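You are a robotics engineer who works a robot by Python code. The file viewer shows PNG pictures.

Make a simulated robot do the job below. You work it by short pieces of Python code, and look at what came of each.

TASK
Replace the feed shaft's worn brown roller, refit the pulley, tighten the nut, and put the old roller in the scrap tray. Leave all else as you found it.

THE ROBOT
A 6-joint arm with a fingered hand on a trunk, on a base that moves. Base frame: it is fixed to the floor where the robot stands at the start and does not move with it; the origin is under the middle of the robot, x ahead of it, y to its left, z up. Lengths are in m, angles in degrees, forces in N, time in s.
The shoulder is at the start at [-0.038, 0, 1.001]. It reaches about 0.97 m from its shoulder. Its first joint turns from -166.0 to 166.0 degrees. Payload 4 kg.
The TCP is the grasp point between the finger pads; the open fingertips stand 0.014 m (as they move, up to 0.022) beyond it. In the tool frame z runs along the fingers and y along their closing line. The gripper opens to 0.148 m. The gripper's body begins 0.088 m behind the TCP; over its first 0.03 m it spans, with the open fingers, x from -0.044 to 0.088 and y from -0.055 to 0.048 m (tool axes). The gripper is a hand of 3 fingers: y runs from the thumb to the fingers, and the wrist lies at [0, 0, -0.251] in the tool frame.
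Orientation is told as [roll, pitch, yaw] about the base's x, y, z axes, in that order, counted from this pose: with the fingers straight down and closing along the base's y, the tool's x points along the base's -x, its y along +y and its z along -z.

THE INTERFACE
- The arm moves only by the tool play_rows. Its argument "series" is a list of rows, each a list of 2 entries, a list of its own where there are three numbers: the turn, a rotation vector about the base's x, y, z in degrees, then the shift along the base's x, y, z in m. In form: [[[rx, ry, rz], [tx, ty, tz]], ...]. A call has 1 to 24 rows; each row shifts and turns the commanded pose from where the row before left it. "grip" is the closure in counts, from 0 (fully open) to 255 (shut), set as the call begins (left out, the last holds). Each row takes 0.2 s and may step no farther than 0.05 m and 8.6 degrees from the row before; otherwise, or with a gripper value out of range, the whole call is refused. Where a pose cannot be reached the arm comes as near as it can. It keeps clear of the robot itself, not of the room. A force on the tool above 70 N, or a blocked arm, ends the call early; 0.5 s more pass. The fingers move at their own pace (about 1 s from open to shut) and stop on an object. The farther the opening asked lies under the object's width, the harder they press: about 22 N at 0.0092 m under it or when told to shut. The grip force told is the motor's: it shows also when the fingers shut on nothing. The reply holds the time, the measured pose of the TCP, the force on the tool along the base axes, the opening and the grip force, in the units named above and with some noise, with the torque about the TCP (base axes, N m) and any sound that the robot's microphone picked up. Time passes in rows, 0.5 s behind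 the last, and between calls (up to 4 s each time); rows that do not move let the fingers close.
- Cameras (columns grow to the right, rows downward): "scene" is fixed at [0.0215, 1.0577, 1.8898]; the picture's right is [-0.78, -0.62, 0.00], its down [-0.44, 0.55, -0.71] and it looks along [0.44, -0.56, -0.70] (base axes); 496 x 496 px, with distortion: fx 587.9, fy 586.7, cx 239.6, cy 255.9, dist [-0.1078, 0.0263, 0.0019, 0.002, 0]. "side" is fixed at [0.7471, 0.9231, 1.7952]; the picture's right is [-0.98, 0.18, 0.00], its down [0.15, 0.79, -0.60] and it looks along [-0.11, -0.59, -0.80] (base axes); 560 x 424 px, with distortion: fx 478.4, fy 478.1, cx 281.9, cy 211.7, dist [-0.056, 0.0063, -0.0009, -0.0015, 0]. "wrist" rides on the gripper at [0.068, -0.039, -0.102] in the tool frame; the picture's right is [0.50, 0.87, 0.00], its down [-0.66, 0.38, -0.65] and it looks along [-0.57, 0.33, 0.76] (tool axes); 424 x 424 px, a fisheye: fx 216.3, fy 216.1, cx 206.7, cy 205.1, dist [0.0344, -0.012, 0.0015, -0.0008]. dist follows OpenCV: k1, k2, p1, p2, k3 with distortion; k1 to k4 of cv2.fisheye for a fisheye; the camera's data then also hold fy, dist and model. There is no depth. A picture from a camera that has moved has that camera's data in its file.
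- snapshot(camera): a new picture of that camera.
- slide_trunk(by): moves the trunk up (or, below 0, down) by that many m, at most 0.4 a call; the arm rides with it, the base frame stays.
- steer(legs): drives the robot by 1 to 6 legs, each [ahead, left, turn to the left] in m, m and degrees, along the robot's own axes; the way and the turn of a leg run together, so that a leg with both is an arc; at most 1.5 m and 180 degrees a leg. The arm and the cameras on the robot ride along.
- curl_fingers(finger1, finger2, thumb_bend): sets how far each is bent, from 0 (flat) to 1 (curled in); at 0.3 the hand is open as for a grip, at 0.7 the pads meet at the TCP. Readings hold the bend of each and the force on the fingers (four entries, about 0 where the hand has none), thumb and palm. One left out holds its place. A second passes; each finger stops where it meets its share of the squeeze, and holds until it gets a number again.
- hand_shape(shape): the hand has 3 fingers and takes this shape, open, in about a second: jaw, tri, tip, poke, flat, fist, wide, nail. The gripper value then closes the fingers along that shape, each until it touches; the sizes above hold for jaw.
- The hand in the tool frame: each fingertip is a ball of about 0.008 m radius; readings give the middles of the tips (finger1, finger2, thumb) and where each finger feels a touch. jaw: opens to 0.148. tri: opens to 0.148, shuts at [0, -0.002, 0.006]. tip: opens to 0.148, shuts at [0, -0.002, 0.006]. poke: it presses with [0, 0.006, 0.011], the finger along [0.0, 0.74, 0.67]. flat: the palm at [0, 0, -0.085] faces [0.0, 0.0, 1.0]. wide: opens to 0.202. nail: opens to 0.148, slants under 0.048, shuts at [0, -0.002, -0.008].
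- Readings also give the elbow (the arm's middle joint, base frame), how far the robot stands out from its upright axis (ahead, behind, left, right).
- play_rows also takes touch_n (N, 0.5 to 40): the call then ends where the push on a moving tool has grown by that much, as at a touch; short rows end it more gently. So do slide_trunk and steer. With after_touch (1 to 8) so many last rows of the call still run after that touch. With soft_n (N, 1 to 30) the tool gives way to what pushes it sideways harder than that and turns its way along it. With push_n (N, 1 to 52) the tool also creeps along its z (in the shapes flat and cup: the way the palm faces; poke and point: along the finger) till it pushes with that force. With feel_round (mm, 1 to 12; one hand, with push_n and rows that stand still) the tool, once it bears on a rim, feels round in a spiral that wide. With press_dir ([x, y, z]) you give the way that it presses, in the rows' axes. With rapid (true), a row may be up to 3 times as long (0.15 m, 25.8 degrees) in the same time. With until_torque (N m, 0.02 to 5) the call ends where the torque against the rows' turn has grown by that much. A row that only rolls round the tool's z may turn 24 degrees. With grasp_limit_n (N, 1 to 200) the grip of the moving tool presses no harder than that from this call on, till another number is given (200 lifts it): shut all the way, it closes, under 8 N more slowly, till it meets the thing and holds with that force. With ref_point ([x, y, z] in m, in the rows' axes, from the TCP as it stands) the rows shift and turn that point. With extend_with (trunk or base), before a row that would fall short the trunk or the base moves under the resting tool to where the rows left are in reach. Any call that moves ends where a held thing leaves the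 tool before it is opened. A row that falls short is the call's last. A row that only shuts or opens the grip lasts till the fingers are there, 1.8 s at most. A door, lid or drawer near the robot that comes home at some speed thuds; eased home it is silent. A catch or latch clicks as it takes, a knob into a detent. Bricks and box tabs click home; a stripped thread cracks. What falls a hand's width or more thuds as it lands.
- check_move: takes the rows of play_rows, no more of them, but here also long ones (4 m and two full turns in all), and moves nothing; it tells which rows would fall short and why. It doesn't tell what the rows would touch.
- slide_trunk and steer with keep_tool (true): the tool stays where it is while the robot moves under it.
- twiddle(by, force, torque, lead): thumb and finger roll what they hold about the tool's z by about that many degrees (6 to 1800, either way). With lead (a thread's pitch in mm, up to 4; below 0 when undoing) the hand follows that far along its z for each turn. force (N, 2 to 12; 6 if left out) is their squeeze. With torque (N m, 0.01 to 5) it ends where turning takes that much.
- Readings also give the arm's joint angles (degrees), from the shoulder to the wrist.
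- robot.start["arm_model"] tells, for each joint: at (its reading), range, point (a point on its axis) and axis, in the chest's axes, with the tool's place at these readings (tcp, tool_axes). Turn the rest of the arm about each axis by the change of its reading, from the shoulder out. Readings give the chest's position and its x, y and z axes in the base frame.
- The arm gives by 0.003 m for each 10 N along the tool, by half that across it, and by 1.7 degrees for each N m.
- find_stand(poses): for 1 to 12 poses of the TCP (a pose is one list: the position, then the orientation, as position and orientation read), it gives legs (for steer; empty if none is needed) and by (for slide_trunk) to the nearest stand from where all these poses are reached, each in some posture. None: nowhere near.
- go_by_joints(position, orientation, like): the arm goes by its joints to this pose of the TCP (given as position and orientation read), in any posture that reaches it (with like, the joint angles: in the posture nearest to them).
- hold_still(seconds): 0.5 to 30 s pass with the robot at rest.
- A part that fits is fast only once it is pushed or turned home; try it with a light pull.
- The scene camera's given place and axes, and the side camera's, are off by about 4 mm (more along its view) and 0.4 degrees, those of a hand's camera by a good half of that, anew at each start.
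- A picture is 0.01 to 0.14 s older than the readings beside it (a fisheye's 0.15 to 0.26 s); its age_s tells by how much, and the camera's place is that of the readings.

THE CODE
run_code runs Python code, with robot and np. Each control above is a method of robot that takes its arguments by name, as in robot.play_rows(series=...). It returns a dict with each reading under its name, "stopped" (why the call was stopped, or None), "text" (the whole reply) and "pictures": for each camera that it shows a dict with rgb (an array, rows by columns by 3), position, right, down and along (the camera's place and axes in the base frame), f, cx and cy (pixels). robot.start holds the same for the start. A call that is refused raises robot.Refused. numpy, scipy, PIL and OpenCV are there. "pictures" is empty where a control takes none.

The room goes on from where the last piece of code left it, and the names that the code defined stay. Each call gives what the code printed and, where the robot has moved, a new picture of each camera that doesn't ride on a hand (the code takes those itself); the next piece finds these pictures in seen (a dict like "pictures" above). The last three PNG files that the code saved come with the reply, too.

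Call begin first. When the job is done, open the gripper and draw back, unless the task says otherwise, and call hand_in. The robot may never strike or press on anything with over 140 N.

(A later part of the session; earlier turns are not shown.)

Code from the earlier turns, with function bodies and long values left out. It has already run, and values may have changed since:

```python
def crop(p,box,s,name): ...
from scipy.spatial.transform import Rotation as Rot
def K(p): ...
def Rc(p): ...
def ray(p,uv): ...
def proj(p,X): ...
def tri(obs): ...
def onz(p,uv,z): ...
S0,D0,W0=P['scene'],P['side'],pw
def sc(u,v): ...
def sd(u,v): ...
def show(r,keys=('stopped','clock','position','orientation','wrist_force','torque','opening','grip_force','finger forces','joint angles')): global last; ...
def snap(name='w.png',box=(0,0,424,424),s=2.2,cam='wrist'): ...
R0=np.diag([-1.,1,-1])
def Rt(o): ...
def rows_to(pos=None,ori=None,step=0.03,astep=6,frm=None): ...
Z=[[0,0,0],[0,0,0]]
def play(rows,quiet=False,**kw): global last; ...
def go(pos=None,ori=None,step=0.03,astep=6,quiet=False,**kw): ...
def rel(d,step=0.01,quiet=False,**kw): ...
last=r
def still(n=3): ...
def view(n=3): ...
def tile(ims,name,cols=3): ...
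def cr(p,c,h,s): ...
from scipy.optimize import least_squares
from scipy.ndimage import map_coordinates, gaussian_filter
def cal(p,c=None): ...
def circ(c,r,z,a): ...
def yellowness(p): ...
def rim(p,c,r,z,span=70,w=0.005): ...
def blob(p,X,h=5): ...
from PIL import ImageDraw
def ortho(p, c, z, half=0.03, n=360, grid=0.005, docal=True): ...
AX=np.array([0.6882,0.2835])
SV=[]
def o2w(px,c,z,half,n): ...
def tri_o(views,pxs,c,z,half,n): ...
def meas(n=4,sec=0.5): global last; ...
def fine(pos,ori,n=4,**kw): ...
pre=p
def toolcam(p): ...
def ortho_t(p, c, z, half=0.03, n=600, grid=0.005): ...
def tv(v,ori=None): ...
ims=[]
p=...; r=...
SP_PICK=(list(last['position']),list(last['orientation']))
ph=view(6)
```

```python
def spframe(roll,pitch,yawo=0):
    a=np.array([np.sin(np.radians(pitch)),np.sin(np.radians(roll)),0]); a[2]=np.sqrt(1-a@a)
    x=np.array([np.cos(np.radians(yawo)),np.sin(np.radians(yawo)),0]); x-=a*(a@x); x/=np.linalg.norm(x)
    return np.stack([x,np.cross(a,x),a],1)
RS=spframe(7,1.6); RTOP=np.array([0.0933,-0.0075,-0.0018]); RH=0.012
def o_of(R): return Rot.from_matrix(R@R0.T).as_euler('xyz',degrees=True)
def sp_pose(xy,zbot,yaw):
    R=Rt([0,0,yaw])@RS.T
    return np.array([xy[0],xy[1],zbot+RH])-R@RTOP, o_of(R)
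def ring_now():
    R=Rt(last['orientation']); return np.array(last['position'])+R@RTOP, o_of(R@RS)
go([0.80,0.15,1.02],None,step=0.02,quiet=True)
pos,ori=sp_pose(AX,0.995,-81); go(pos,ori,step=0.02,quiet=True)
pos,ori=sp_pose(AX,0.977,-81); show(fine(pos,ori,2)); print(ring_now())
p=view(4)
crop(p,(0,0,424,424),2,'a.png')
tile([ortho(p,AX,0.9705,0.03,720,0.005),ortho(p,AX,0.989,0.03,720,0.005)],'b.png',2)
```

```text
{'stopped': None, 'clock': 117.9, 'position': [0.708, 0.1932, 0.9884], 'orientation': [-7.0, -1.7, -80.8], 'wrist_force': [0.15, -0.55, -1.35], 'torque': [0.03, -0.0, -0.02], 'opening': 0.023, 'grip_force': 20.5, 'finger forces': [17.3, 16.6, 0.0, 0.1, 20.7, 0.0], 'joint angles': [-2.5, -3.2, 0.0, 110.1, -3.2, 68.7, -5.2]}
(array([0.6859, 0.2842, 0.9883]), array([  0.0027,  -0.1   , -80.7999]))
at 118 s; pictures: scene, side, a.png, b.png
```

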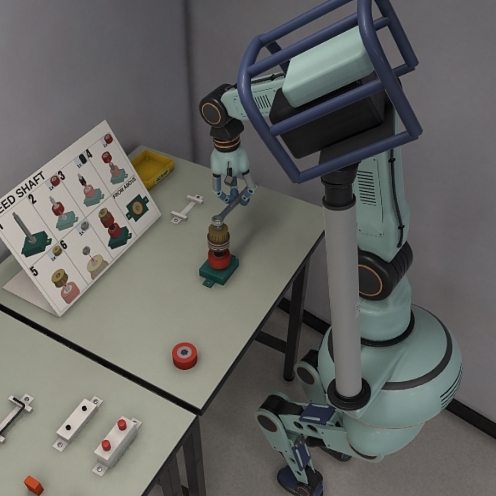

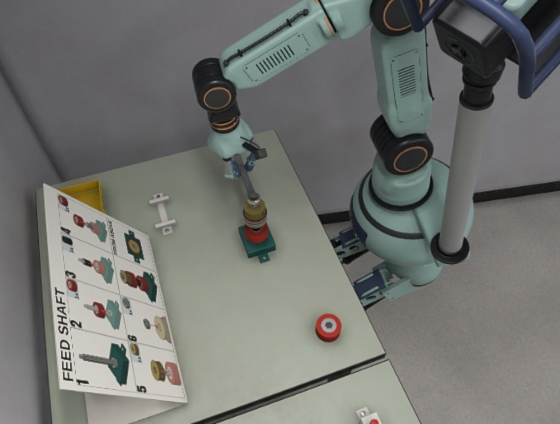

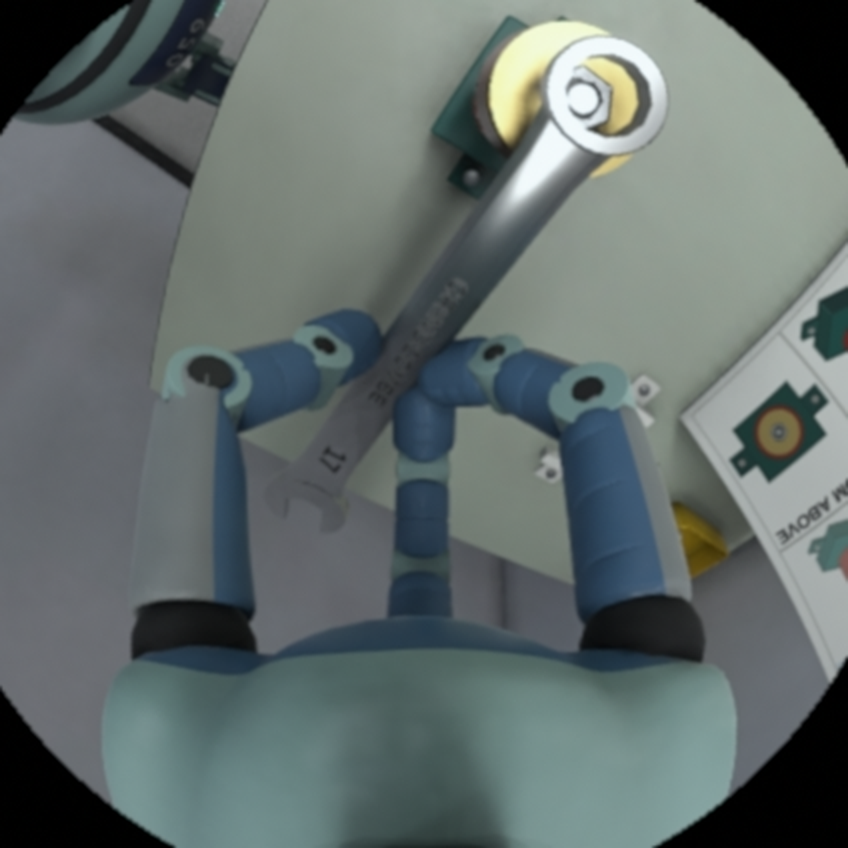

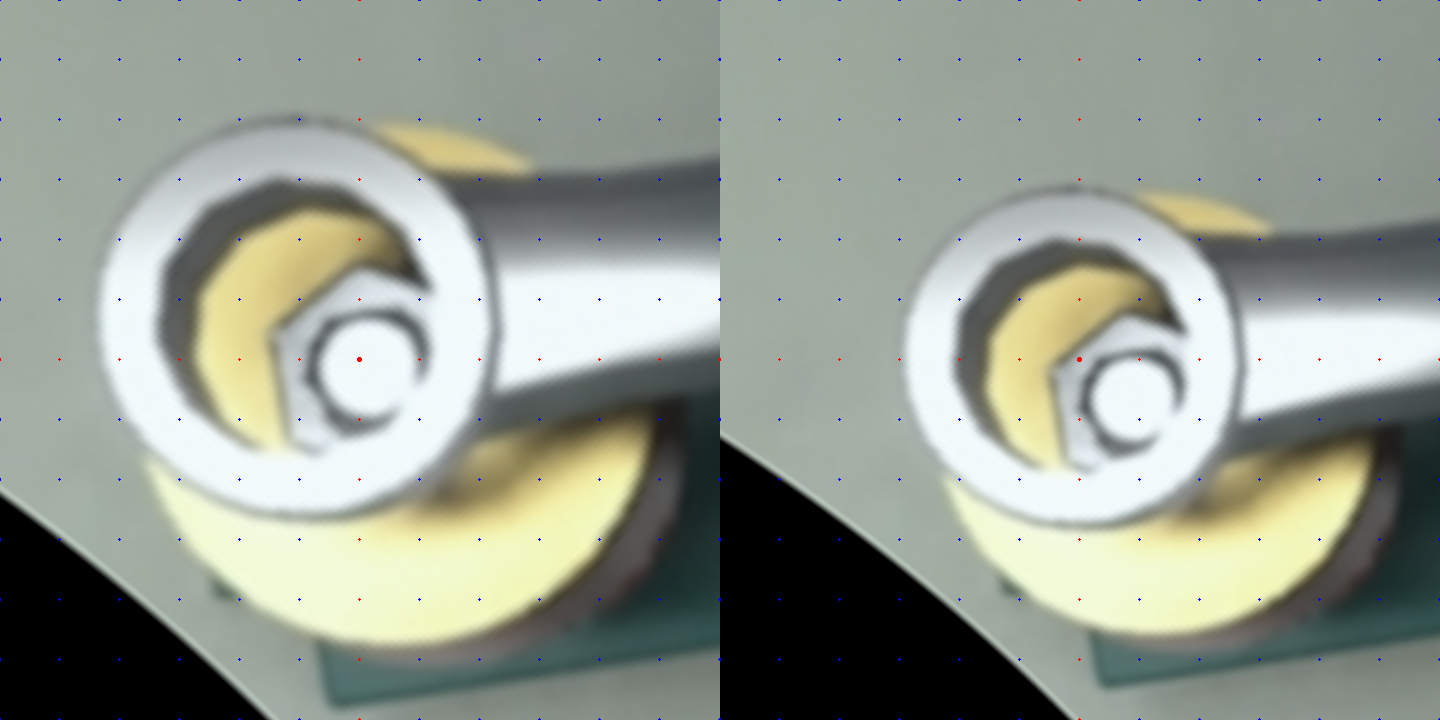

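```python
rel([-0.0012,-0.0017,-0.003],quiet=True); show(still(3)); print(ring_now())
p=view(4); print(cal(p)['position'])
tile([ortho(p,AX,0.9705,0.02,720,0.002),ortho(p,AX,0.986,0.02,720,0.002)],'b.png',2)
```

```text
{'stopped': None, 'clock': 119.4, 'position': [0.7071, 0.1896, 0.9834], 'orientation': [-7.0, -1.7, -80.8], 'wrist_force': [0.2, 0.4, -2.2], 'torque': [0.01, -0.01, 0.0], 'opening': 0.0235, 'grip_force': 20.6, 'finger forces': [17.5, 16.9, 0.0, 0.1, 21.4, 0.0], 'joint angles': [-2.2, -3.3, 0.0, 110.7, -3.2, 68.2, -5.6]}
(array([0.685 , 0.2806, 0.9833]), array([  0.0027,  -0.1   , -80.7999]))
[0.6697 0.2551 1.0894]
at 119 s; pictures: scene, side, b.png
```

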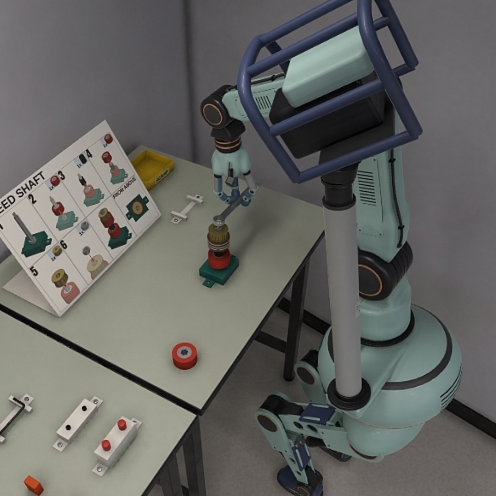

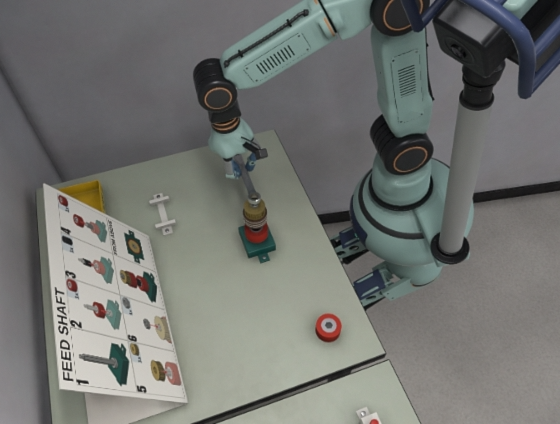

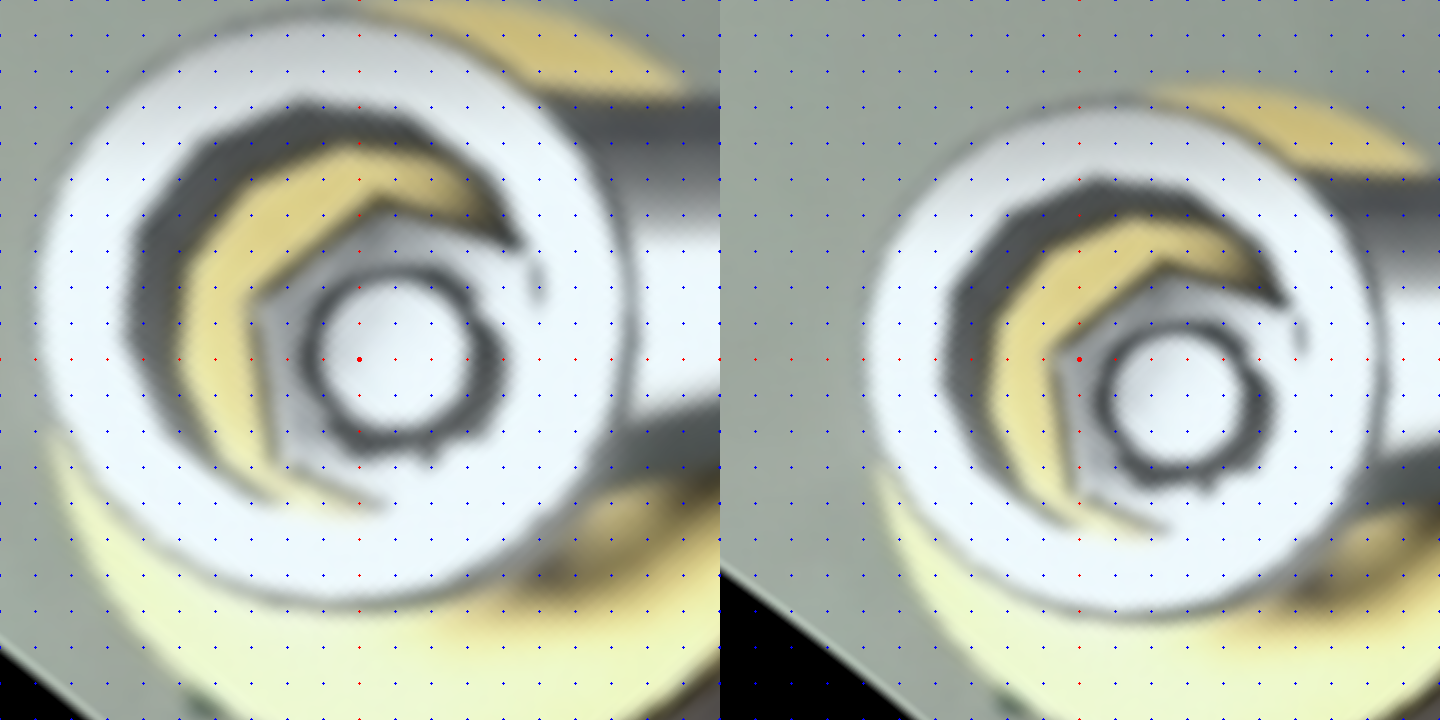

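```python
def look(zs=(0.9705,0.975),name='b.png',c=None,half=0.02):
    p=view(3); c=AX if c is None else c
    tile([ortho(p,c,z,half,720,0.002) for z in zs],name,2); return p
r=rel([0,0,-0.012],step=0.0005,touch_n=2.5); show(still(4)); print(last.get('mean force'),ring_now(),last['fingertips'])
p=look((0.9705,ring_now()[0][2]+0.001))
ortho_t(p,[0.094,-0.007],0.0,0.018,720,0.002).save('a.png')
```

```text
{'stopped': None, 'clock': 124.6, 'position': [0.7076, 0.1913, 0.9729], 'orientation': [-7.0, -1.7, -80.8], 'wrist_force': [0.2, 0.3, -1.9], 'torque': [-0.02, -0.01, -0.02], 'opening': 0.0232, 'grip_force': 20.7, 'finger forces': [18.3, 17.4, 0.0, 0.0, 19.5, 0.0], 'joint angles': [-2.1, -2.6, 0.0, 111.9, -3.2, 66.3, -5.6]}
{'stopped': None, 'clock': 125.4, 'position': [0.7077, 0.1914, 0.9729], 'orientation': [-7.0, -1.7, -80.8], 'wrist_force': [0.0, -1.0, -1.7], 'torque': [0.05, -0.03, 0.01], 'opening': 0.0232, 'grip_force': 20.8, 'finger forces': [18.4, 17.4, 0.0, 0.0, 19.6, 0.0], 'joint angles': [-2.1, -2.6, 0.0, 111.9, -3.2, 66.3, -5.5]}
[0.37, 0.26, -1.22] (array([0.6856, 0.2824, 0.9728]), array([  0.0027,  -0.1   , -80.7999])) [[0.0049, 0.0066, 0.0012], [-0.0063, 0.0067, 0.0012], [0.0002, -0.0207, 0.0049]]
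at 125 s; pictures: scene, side, b.png, a.png
```

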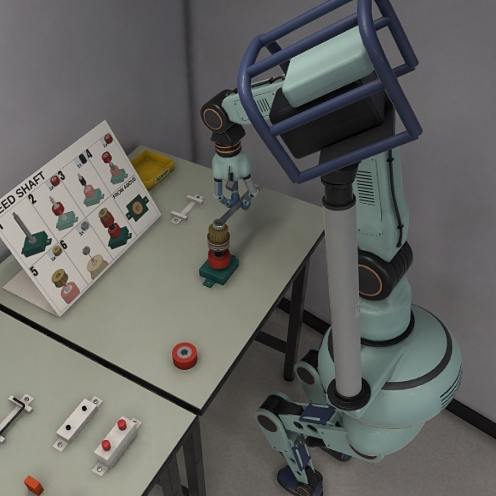

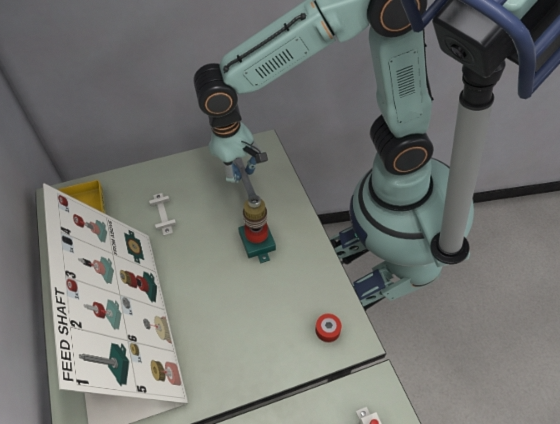

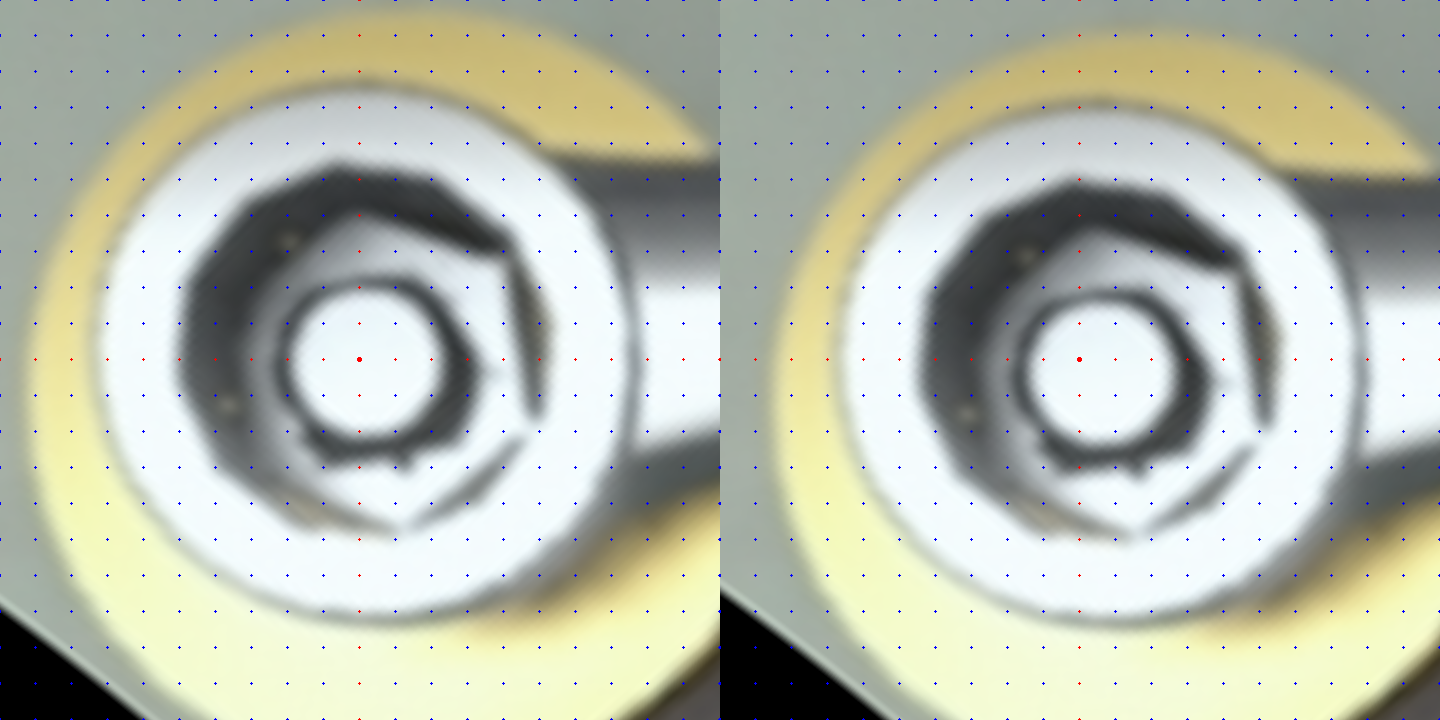

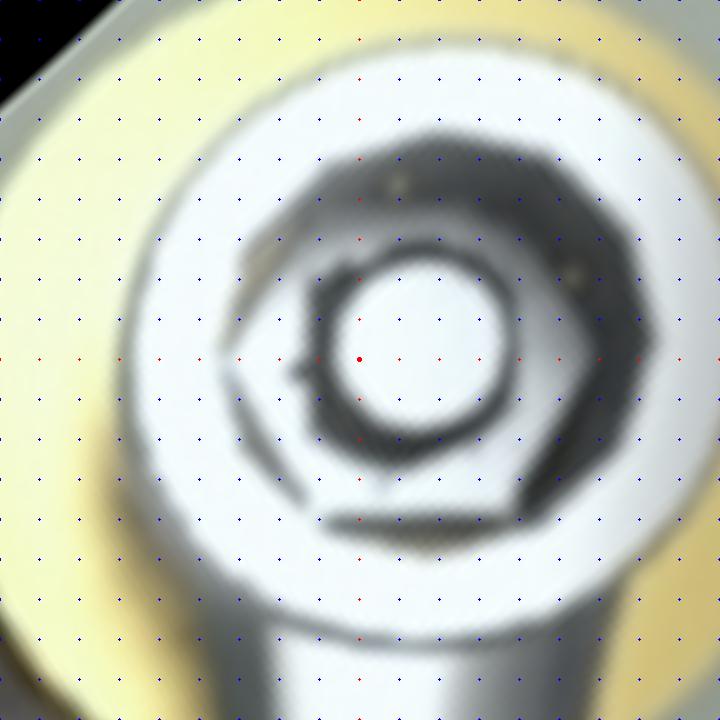

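```python
HIST=[]
_view=view
def view(n=3):
    p=_view(n); HIST.append(p); return p
tile([ortho_t(ph,[0.0,-0.008],0.001,0.12,720,0.01),ortho_t(p,[0.0,-0.008],0.001,0.12,720,0.01)],'a.png',2)
def avgcam(cam,n=4):
    ps=[robot.snapshot(camera=cam)['pictures'][cam] for i in range(n)]
    q=dict(ps[0]); q['rgb']=np.clip(np.mean([a['rgb'].astype(float) for a in ps],0)+.5,0,255).astype(np.uint8); return q
tile([cr(avgcam('scene'),(232,212),36,10),cr(avgcam('side'),(248,188),36,10)],'c.png',2)
print(last['text'])
```

```text
clock: 125.4
position: [0.7077, 0.1914, 0.9729]
orientation: [-7.0, -1.7, -80.8]
wrist_force: [0.0, -1.0, -1.7]
mean force: [0.37, 0.26, -1.22]
torque: [0.05, -0.03, 0.01]
opening: 0.0232
grip_force: 20.8
shape: jaw
bend: [0.72, 0.71, 0.63]
finger forces: [18.4, 17.4, 0.0, 0.0, 19.6, 0.0]
fingertips: [[0.0049, 0.0066, 0.0012], [-0.0063, 0.0067, 0.0012], [0.0002, -0.0207, 0.0049]]
touch: [[0.0022, 0.0042, 0.0011], [-0.0038, 0.0052, 0.0013], [-0.0001, -0.0152, 0.0051]]
joint angles: [-2.1, -2.6, 0.0, 111.9, -3.2, 66.3, -5.5]
elbow: [0.4203, 0.1923, 1.3654]
joints allow a turn about the tool's z of: [170.0, -160.0]
trunk travel left (down, up): [-0.15, 0.167]
robot x, y, heading: [0.3636, 0.1907, 0.2]
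stands out: [0.419, 0.316, 0.373, 0.26]
chest position: [0.2973, 0.1895, 1.0055]
chest axes: [[0.9806, -0.0009, -0.1961], [0.0009, 1.0, 0.0], [0.1961, -0.0002, 0.9806]]
at 125 s; pictures: a.png, c.png
```

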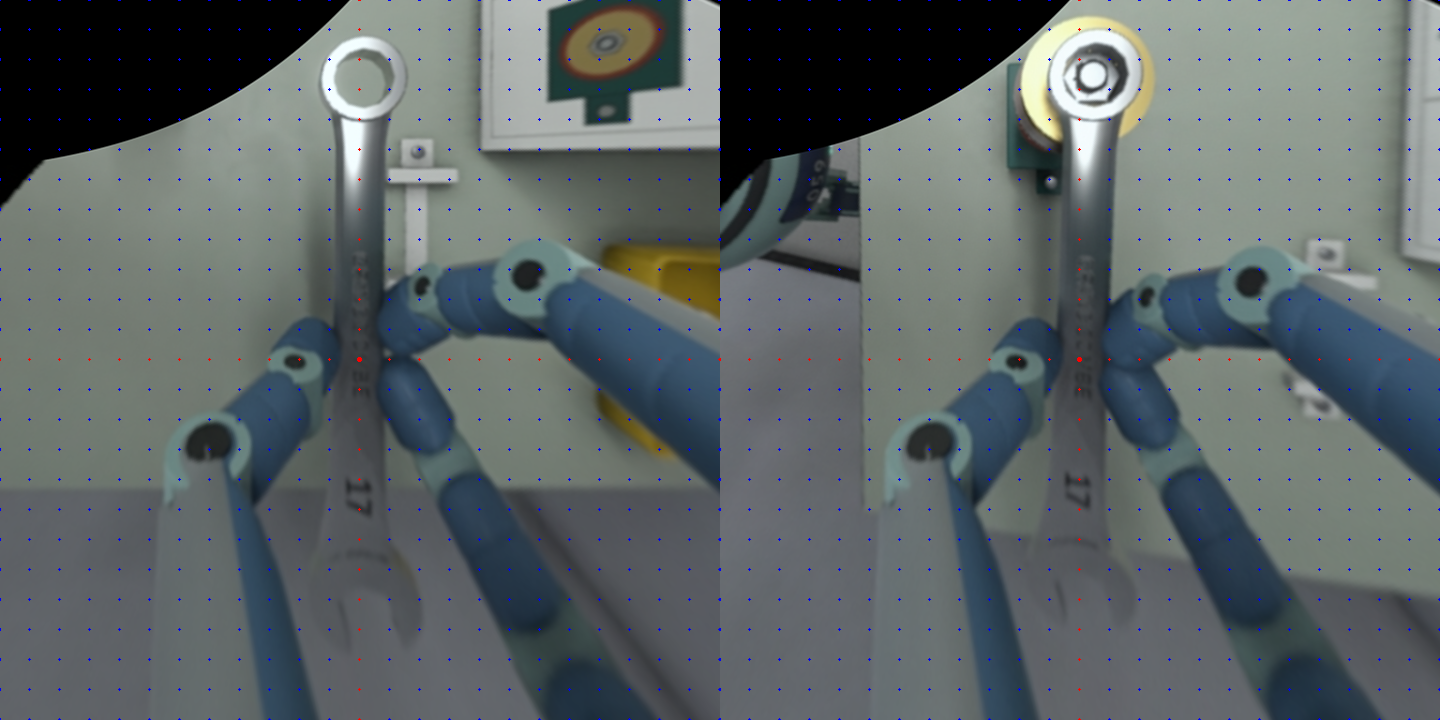

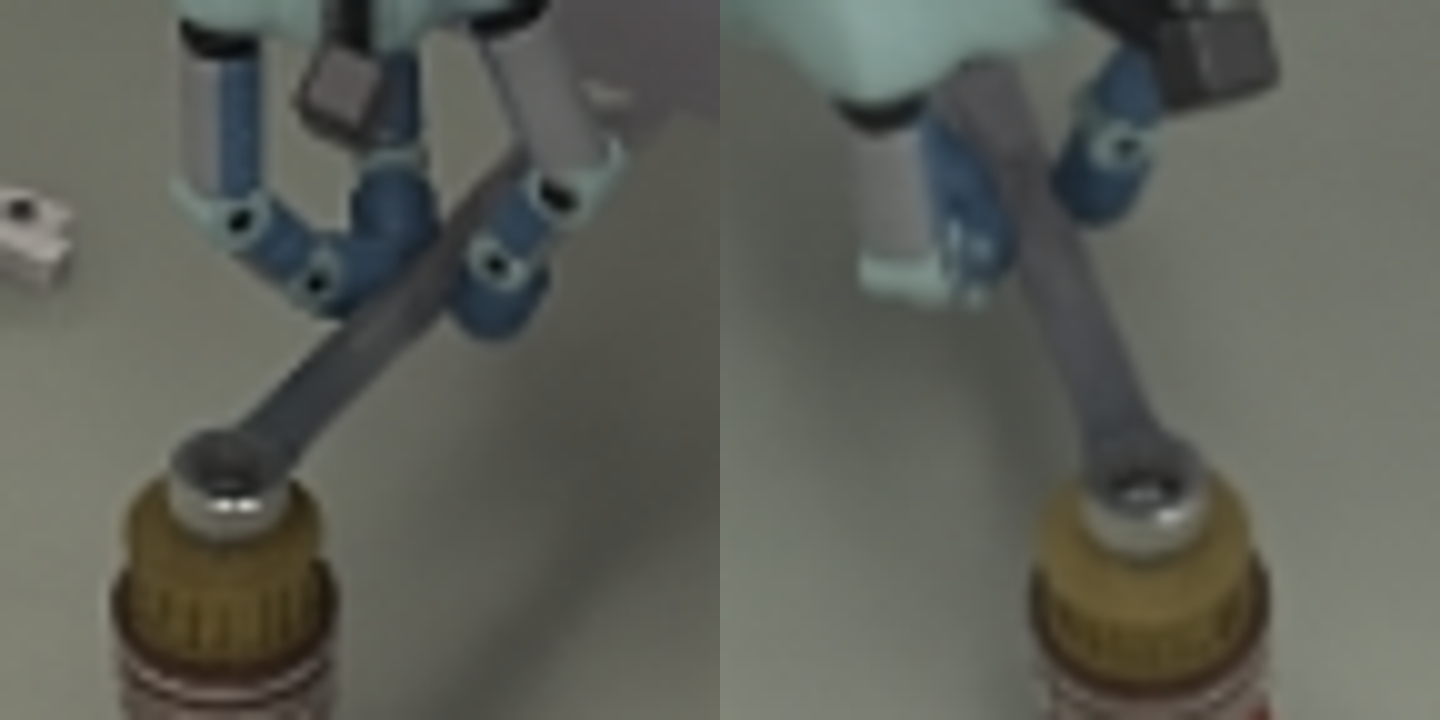

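```python
def ringfit(p,c=None,R=0.0140,fitR=False,RSm=None,dbg=False):
    q=cal(toolcam(p)); c=np.array(RTOP if c is None else c,float); RSm=RS if RSm is None else RSm
    g=p['rgb'].astype(float); g=g[...,2]
    for w in (0.004,0.002,0.0015):
        pts=[]
        for a in np.radians(np.arange(0,360,10)):
            rr=np.linspace(R-w,R+w,41); X=c+np.outer(rr,RSm@[np.cos(a),np.sin(a),0])
            uv=proj(q,X); v=map_coordinates(g,[uv[:,1],uv[:,0]],order=3); d=np.gradient(v); i=np.argmin(d[2:-2])+2
            if d[i]<-1.0*w/0.002: pts.append(uv[i])
        D=np.array([ray(q,uv)[1] for uv in pts]); o=q['position']; n=RSm[:,2]
        def res(x):
            cc=np.array([x[0],x[1],c[2] if fitR else x[2]]); X=o+D*(((cc-o)@n)/(D@n))[:,None]
            return (np.linalg.norm(X-cc,axis=1)-(x[2] if fitR else R))/0.0002
        s=least_squares(res,[c[0],c[1],R if fitR else c[2]],loss='cauchy',x_scale=0.001)
        if fitR: R=s.x[2]; c[:2]=s.x[:2]
        else: c=s.x
    return c,R,len(pts),np.round(np.median(np.abs(s.fun)),2)
print(ringfit(ph,fitR=True))
RR=ringfit(ph,fitR=True)[1]
print(ringfit(p,c=[0.0935,-0.005,-0.007],R=RR))
```

```text
(array([ 0.0932, -0.0079, -0.0018]), np.float64(0.013209014429919041), 36, np.float64(0.33))
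(array([ 0.0922, -0.0069, -0.0098]), np.float64(0.013209014429919041), 36, np.float64(0.56))
at 125 s; pictures: none, as the robot has not moved
```

```python
ax=np.array([-0.988,-0.156,0])
r=play([[(ax*0.3).tolist(),[0,0,0]]]*10,touch_n=2.5); show(still(4)); print(last.get('mean force'),last['fingertips'])
p=look((0.9705,0.975)); print(ringfit(p,c=[0.0935,-0.005,-0.007],R=RR))
tile([cr(avgcam('scene'),(232,212),36,10),cr(avgcam('side'),(248,188),36,10)],'c.png',2)
```

```text
{'stopped': None, 'clock': 127.7, 'position': [0.7081, 0.1917, 0.9726], 'orientation': [-6.9, -5.0, -80.7], 'wrist_force': [-0.7, -0.3, -0.7], 'torque': [0.01, -0.01, -0.01], 'opening': 0.0232, 'grip_force': 20.8, 'finger forces': [18.7, 17.3, 0.0, 0.1, 19.7, 0.0], 'joint angles': [-4.4, -2.8, 0.0, 112.3, -6.9, 65.9, -1.4]}
{'stopped': None, 'clock': 128.6, 'position': [0.708, 0.1917, 0.9726], 'orientation': [-6.9, -5.0, -80.7], 'wrist_force': [0.3, -0.4, -0.9], 'torque': [0.03, -0.02, 0.0], 'opening': 0.0232, 'grip_force': 20.2, 'finger forces': [18.8, 17.2, 0.0, 0.0, 19.6, 0.1], 'joint angles': [-4.3, -2.8, 0.0, 112.3, -6.9, 65.9, -1.4]}
[-0.27, -0.07, -1.14] [[0.0049, 0.0066, 0.0012], [-0.0063, 0.0067, 0.0012], [0.0002, -0.0207, 0.0049]]
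(array([ 0.0912, -0.0081, -0.0158]), np.float64(0.013209014429919041), 36, np.float64(0.73))
at 129 s; pictures: scene, side, b.png, c.png
```

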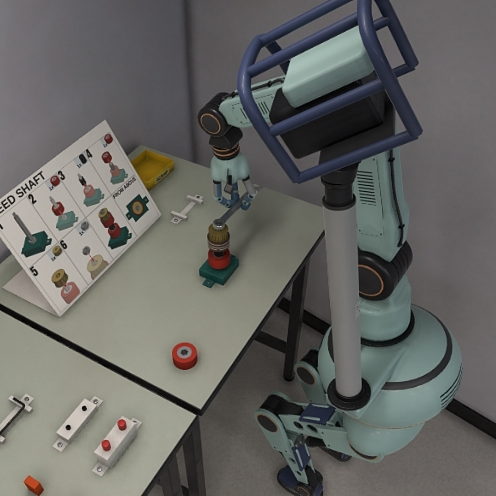

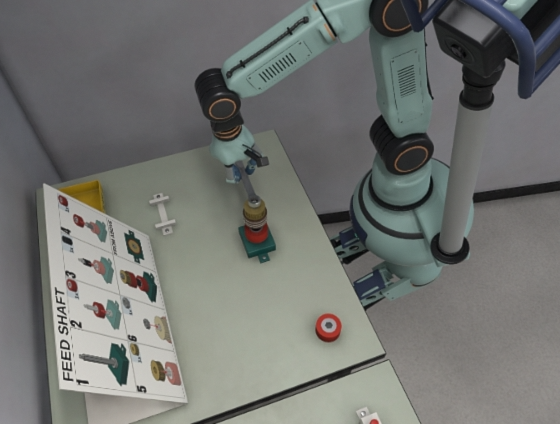

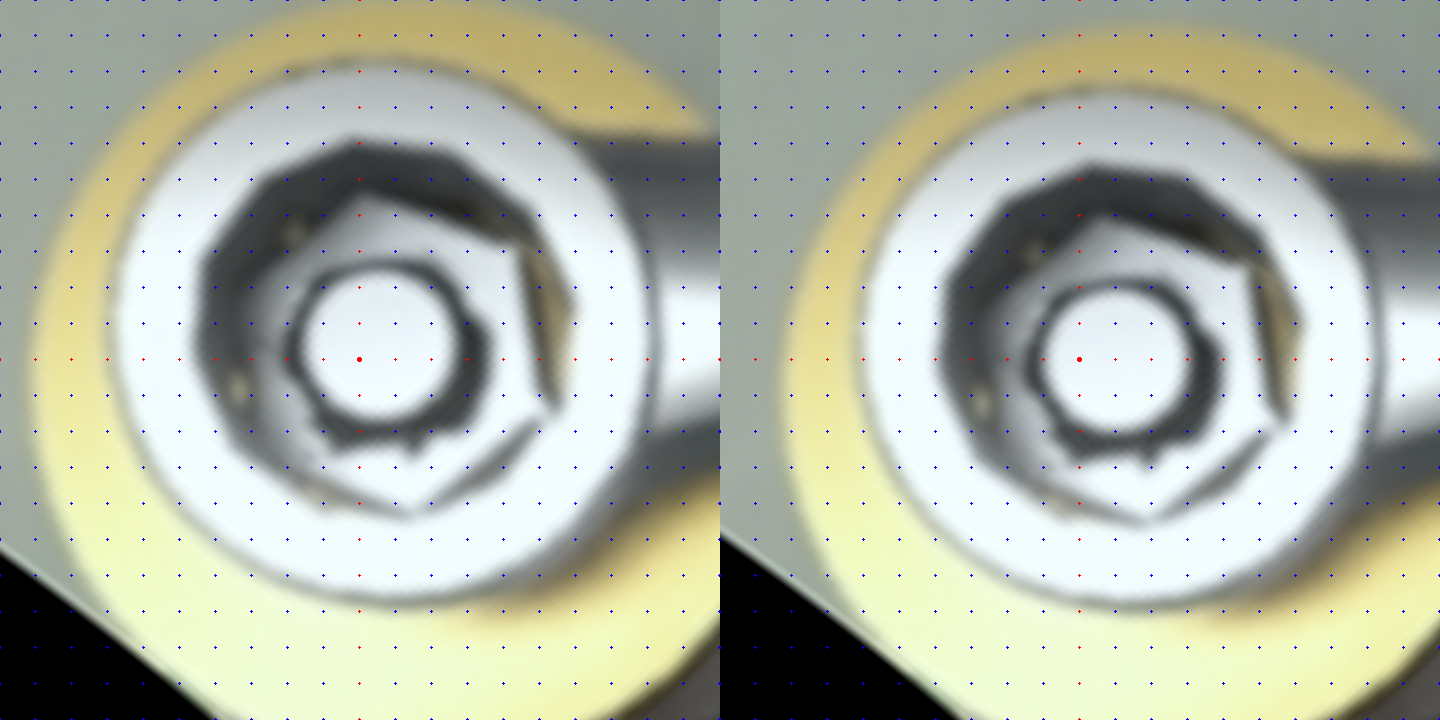

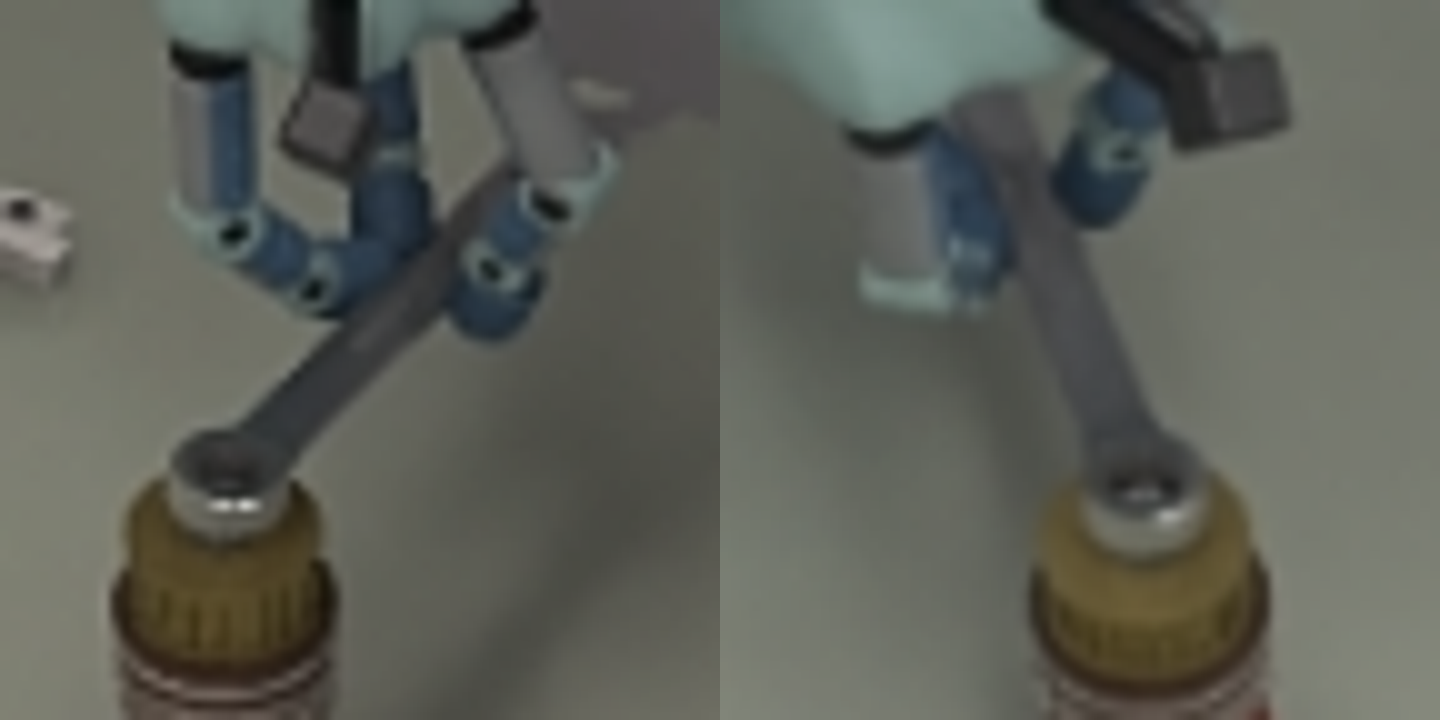

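```python
sA=avgcam('scene',8); dA=avgcam('side',8)
print(proj(S0,[*AX,0.962]),proj(D0,[*AX,0.962]))
def overlay(p,c,h,s,circles,off=(0,0)):
    im=cr(p,c,h,s); d=ImageDraw.Draw(im); x0=int(round(c[0]))-h;y0=int(round(c[1]))-h
    for cc,r,z,col in circles:
        uv=proj(p,circ(cc,r,z,np.linspace(0,2*np.pi,49)))+off
        for u in uv:
            x=(u[0]-x0+.5)*s;y=(u[1]-y0+.5)*s; d.ellipse([x-1,y-1,x+1,y+1],fill=col)
    return im
offS=np.array(sc(872,508))-proj(S0,[*AX,0.971]); offD=np.array(sd(717,139))-proj(D0,[*AX,0.971]); print(offS,offD)
C=[(AX,0.0225,0.962,(255,0,0)),(AX,0.0135,0.962,(0,255,0)),(AX,0.0135,0.979,(0,255,255))]
tile([overlay(S0,(218,229),18,20,C[:1],offS),overlay(sA,(218,229),18,20,C,offS),overlay(D0,(254,205),18,20,C[:1],offD),overlay(dA,(254,205),18,20,C,offD)],'a.png',2)
```

```text
[222.2099 231.4692] [254.3629 206.0788]
[-4.6315 -2.1224] [-0.6101 -0.6294]
at 129 s; pictures: a.png
```

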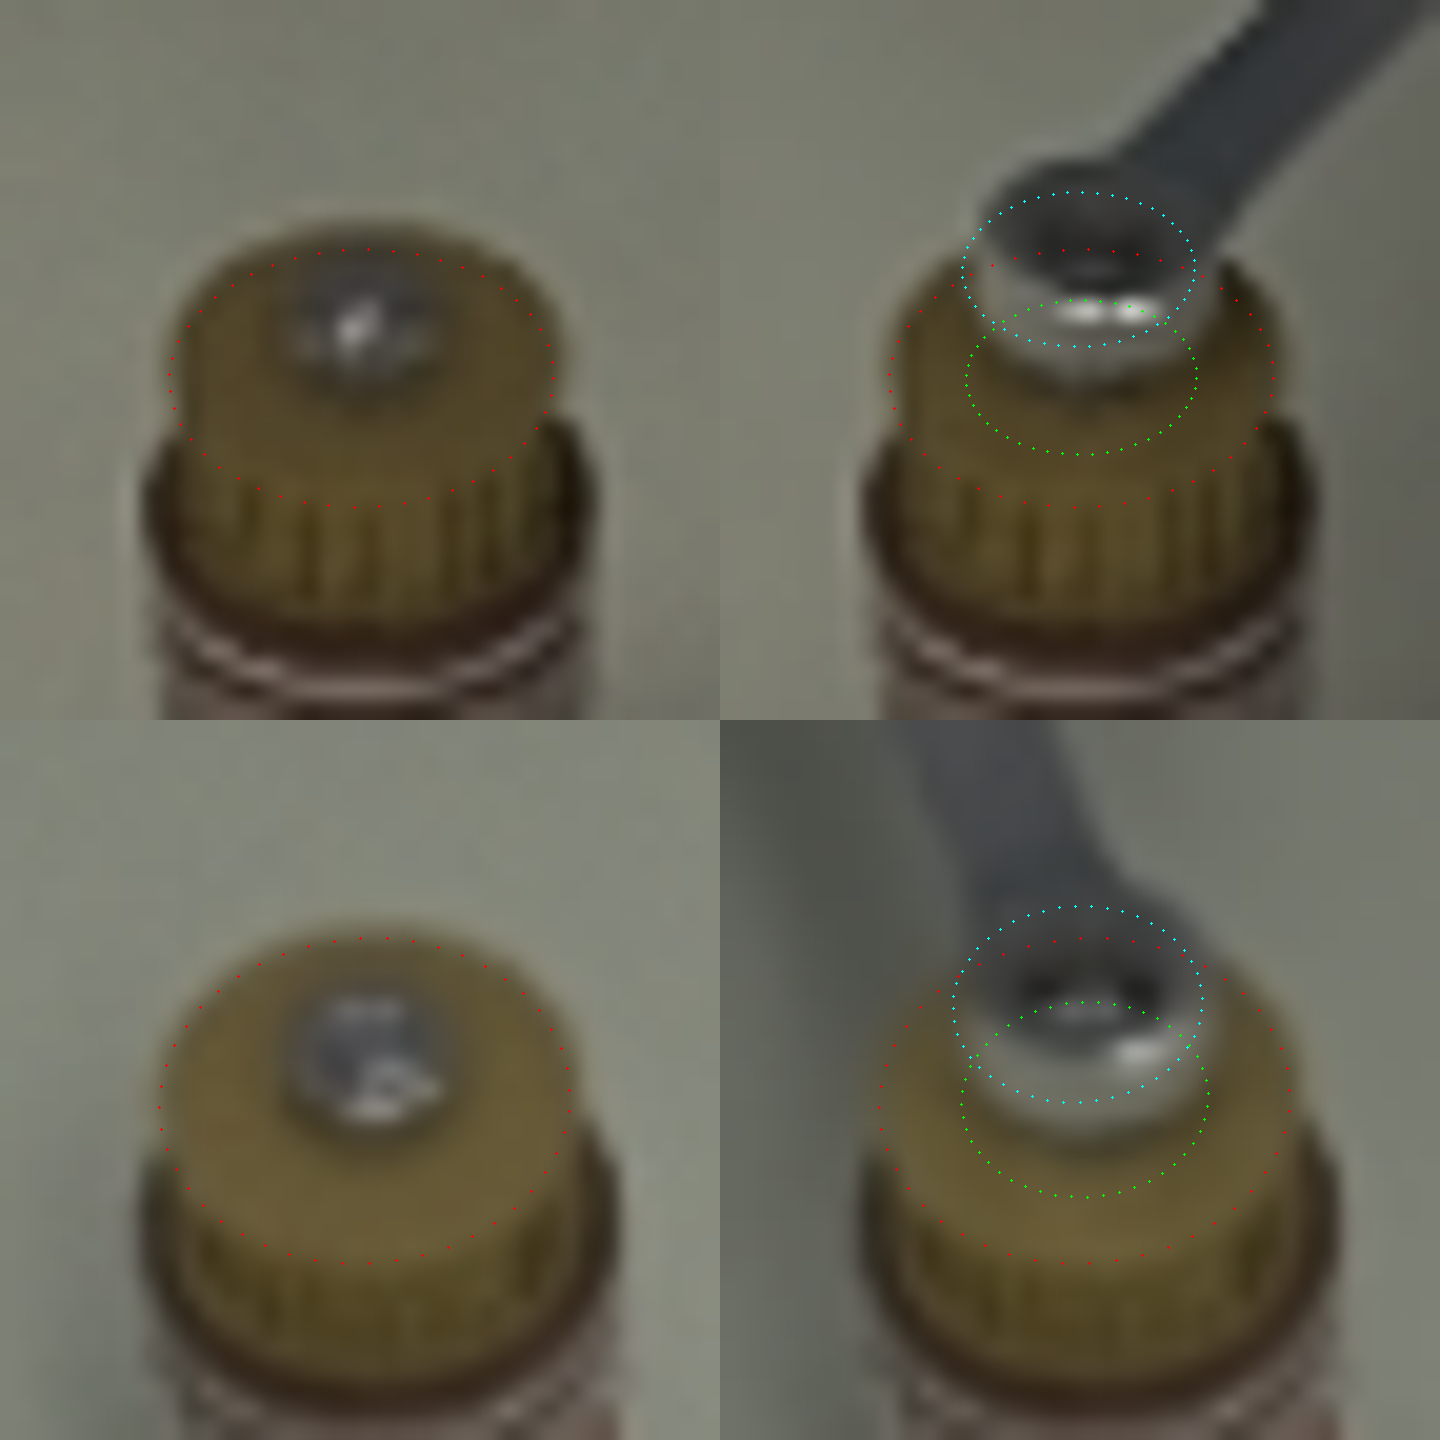

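```python
rel([0,0,0.025],step=0.004,quiet=True); still(2)
p=view(3); c=ringfit(p,c=[0.0912,-0.008,-0.015],R=RR)[0]; print(c)
RTOP=c.copy(); RTOP[2]+=0.001; RS=spframe(8,8.5); RH=0.010
RING0=np.array([0.8962,0.2474])
go([0.80,0.15,1.0],None,step=0.02,quiet=True)
pos,ori=sp_pose(RING0,0.90,-82); go(pos,ori,step=0.02,quiet=True)
pos,ori=sp_pose(RING0,0.842,-82); go(pos,ori,step=0.01,quiet=True); show(still(3)); print(ring_now())
p=view(3); print(ringfit(p,R=RR))
tile([ortho(SV[5],[0.905,0.17],0.838,0.11,720,0.01),ortho(p,[0.905,0.17],0.852,0.11,720,0.01)],'a.png',2)
```

```text
[ 0.0922 -0.0073 -0.0102]
{'stopped': None, 'clock': 136.8, 'position': [0.9151, 0.1569, 0.8558], 'orientation': [-8.3, -8.3, -81.7], 'wrist_force': [-0.1, -0.1, -1.7], 'torque': [0.01, -0.01, 0.02], 'opening': 0.0232, 'grip_force': 21.4, 'finger forces': [19.1, 18.0, 0.0, 0.0, 19.5, 0.0], 'joint angles': [-0.8, 35.2, 0.0, 71.8, -10.2, 69.2, -2.7]}
(array([0.8959, 0.2477, 0.8525]), array([ -0.2084,   0.1999, -81.7311]))
(array([ 0.0919, -0.0073, -0.0109]), np.float64(0.013209014429919041), 24, np.float64(0.38))
at 137 s; pictures: scene, side, a.png
```

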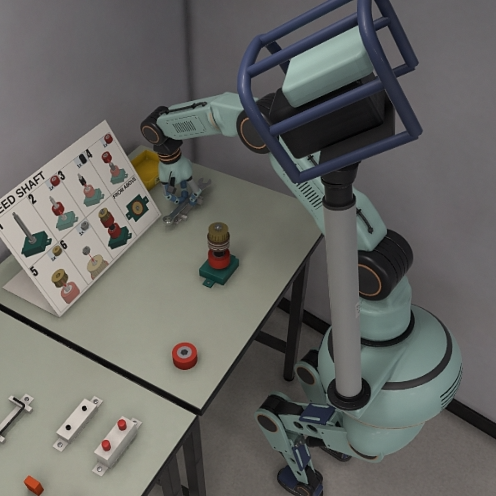

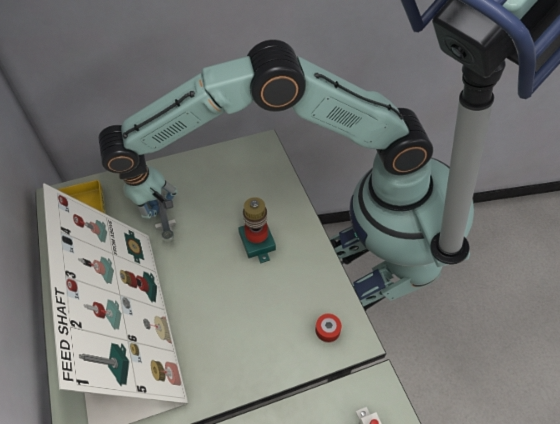

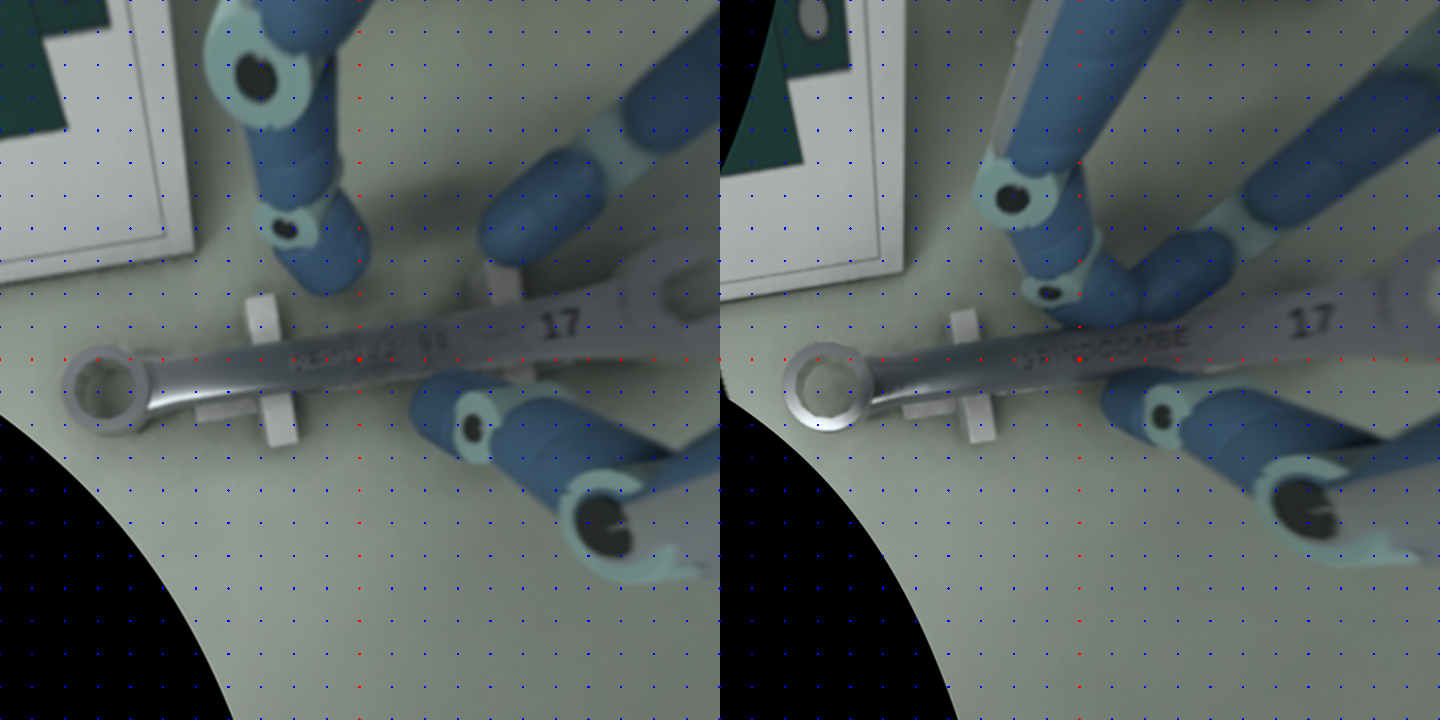

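```python
RS=spframe(8,5.2)
pos,ori=sp_pose(RING0,0.837,-82); go(pos,ori,step=0.005,astep=1.5,quiet=True); show(still(3))
r=rel([0,0,-0.011],step=0.0005,touch_n=2.5); show(still(3)); print(last.get('mean force'))
r=play([Z]*4,grip=212,quiet=True); print(r['fingertips'])
r=play([Z]*4,grip=190,quiet=True); print(r['fingertips'])
rel([0,0,0.015],step=0.003,quiet=True)
go([0.9141,0.1588,0.858],[0,0,-82],step=0.005,astep=2,grip=187,quiet=True); show(still(3))
p=view(3)
tile([ortho(SV[5],[0.905,0.17],0.838,0.11,720,0.01),ortho(p,[0.905,0.17],0.838,0.11,720,0.01)],'a.png',2)
```

```text
{'stopped': None, 'clock': 138.4, 'position': [0.9161, 0.1561, 0.8443], 'orientation': [-7.6, -5.3, -81.8], 'wrist_force': [0.1, 0.0, -2.2], 'torque': [0.02, -0.02, 0.02], 'opening': 0.0232, 'grip_force': 20.8, 'finger forces': [19.2, 18.0, 0.1, 0.0, 19.5, 0.0], 'joint angles': [0.5, 35.7, 0.0, 72.3, -7.0, 67.6, -5.3]}
{'stopped': "stopped in row 20: the force on the tool changed by as much as was asked; the commanded pose now lies on the row's line, as far along as the tool got", 'clock': 142.9, 'position': [0.9152, 0.1555, 0.8362], 'orientation': [-7.6, -5.3, -81.8], 'wrist_force': [0.5, -0.3, -0.4], 'torque': [0.02, 0.01, -0.03], 'opening': 0.0232, 'grip_force': 20.8, 'finger forces': [19.4, 18.2, 0.0, 0.0, 19.6, 0.1], 'joint angles': [0.5, 36.2, 0.0, 72.8, -7.0, 66.6, -5.2]}
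{'stopped': None, 'clock': 143.5, 'position': [0.9152, 0.1555, 0.8362], 'orientation': [-7.6, -5.3, -81.8], 'wrist_force': [0.6, -0.1, 0.0], 'torque': [0.0, -0.01, 0.0], 'opening': 0.0232, 'grip_force': 20.8, 'finger forces': [19.4, 18.3, 0.0, 0.1, 19.6, 0.0], 'joint angles': [0.5, 36.2, 0.0, 72.8, -7.0, 66.6, -5.2]}
[-0.26, -0.02, -0.62]
[[0.006, 0.0095, 0.001], [-0.0078, 0.0082, 0.0009], [-0.0002, -0.0216, 0.0059]]
[[0.0225, 0.0132, 0.0056], [-0.0235, 0.0132, 0.0058], [0.0005, -0.0271, 0.006]]
{'stopped': None, 'clock': 149.7, 'position': [0.9147, 0.1582, 0.8577], 'orientation': [-0.4, -0.3, -82.1], 'wrist_force': [-0.1, -0.7, -0.3], 'torque': [0.0, 0.03, 0.01], 'opening': 0.0388, 'grip_force': 0.1, 'finger forces': [0.1, 0.0, 0.0, 0.0, 0.0, 0.1], 'joint angles': [3.0, 30.2, 0.0, 79.9, 0.2, 59.0, -11.0]}
at 150 s; pictures: scene, side, a.png
```

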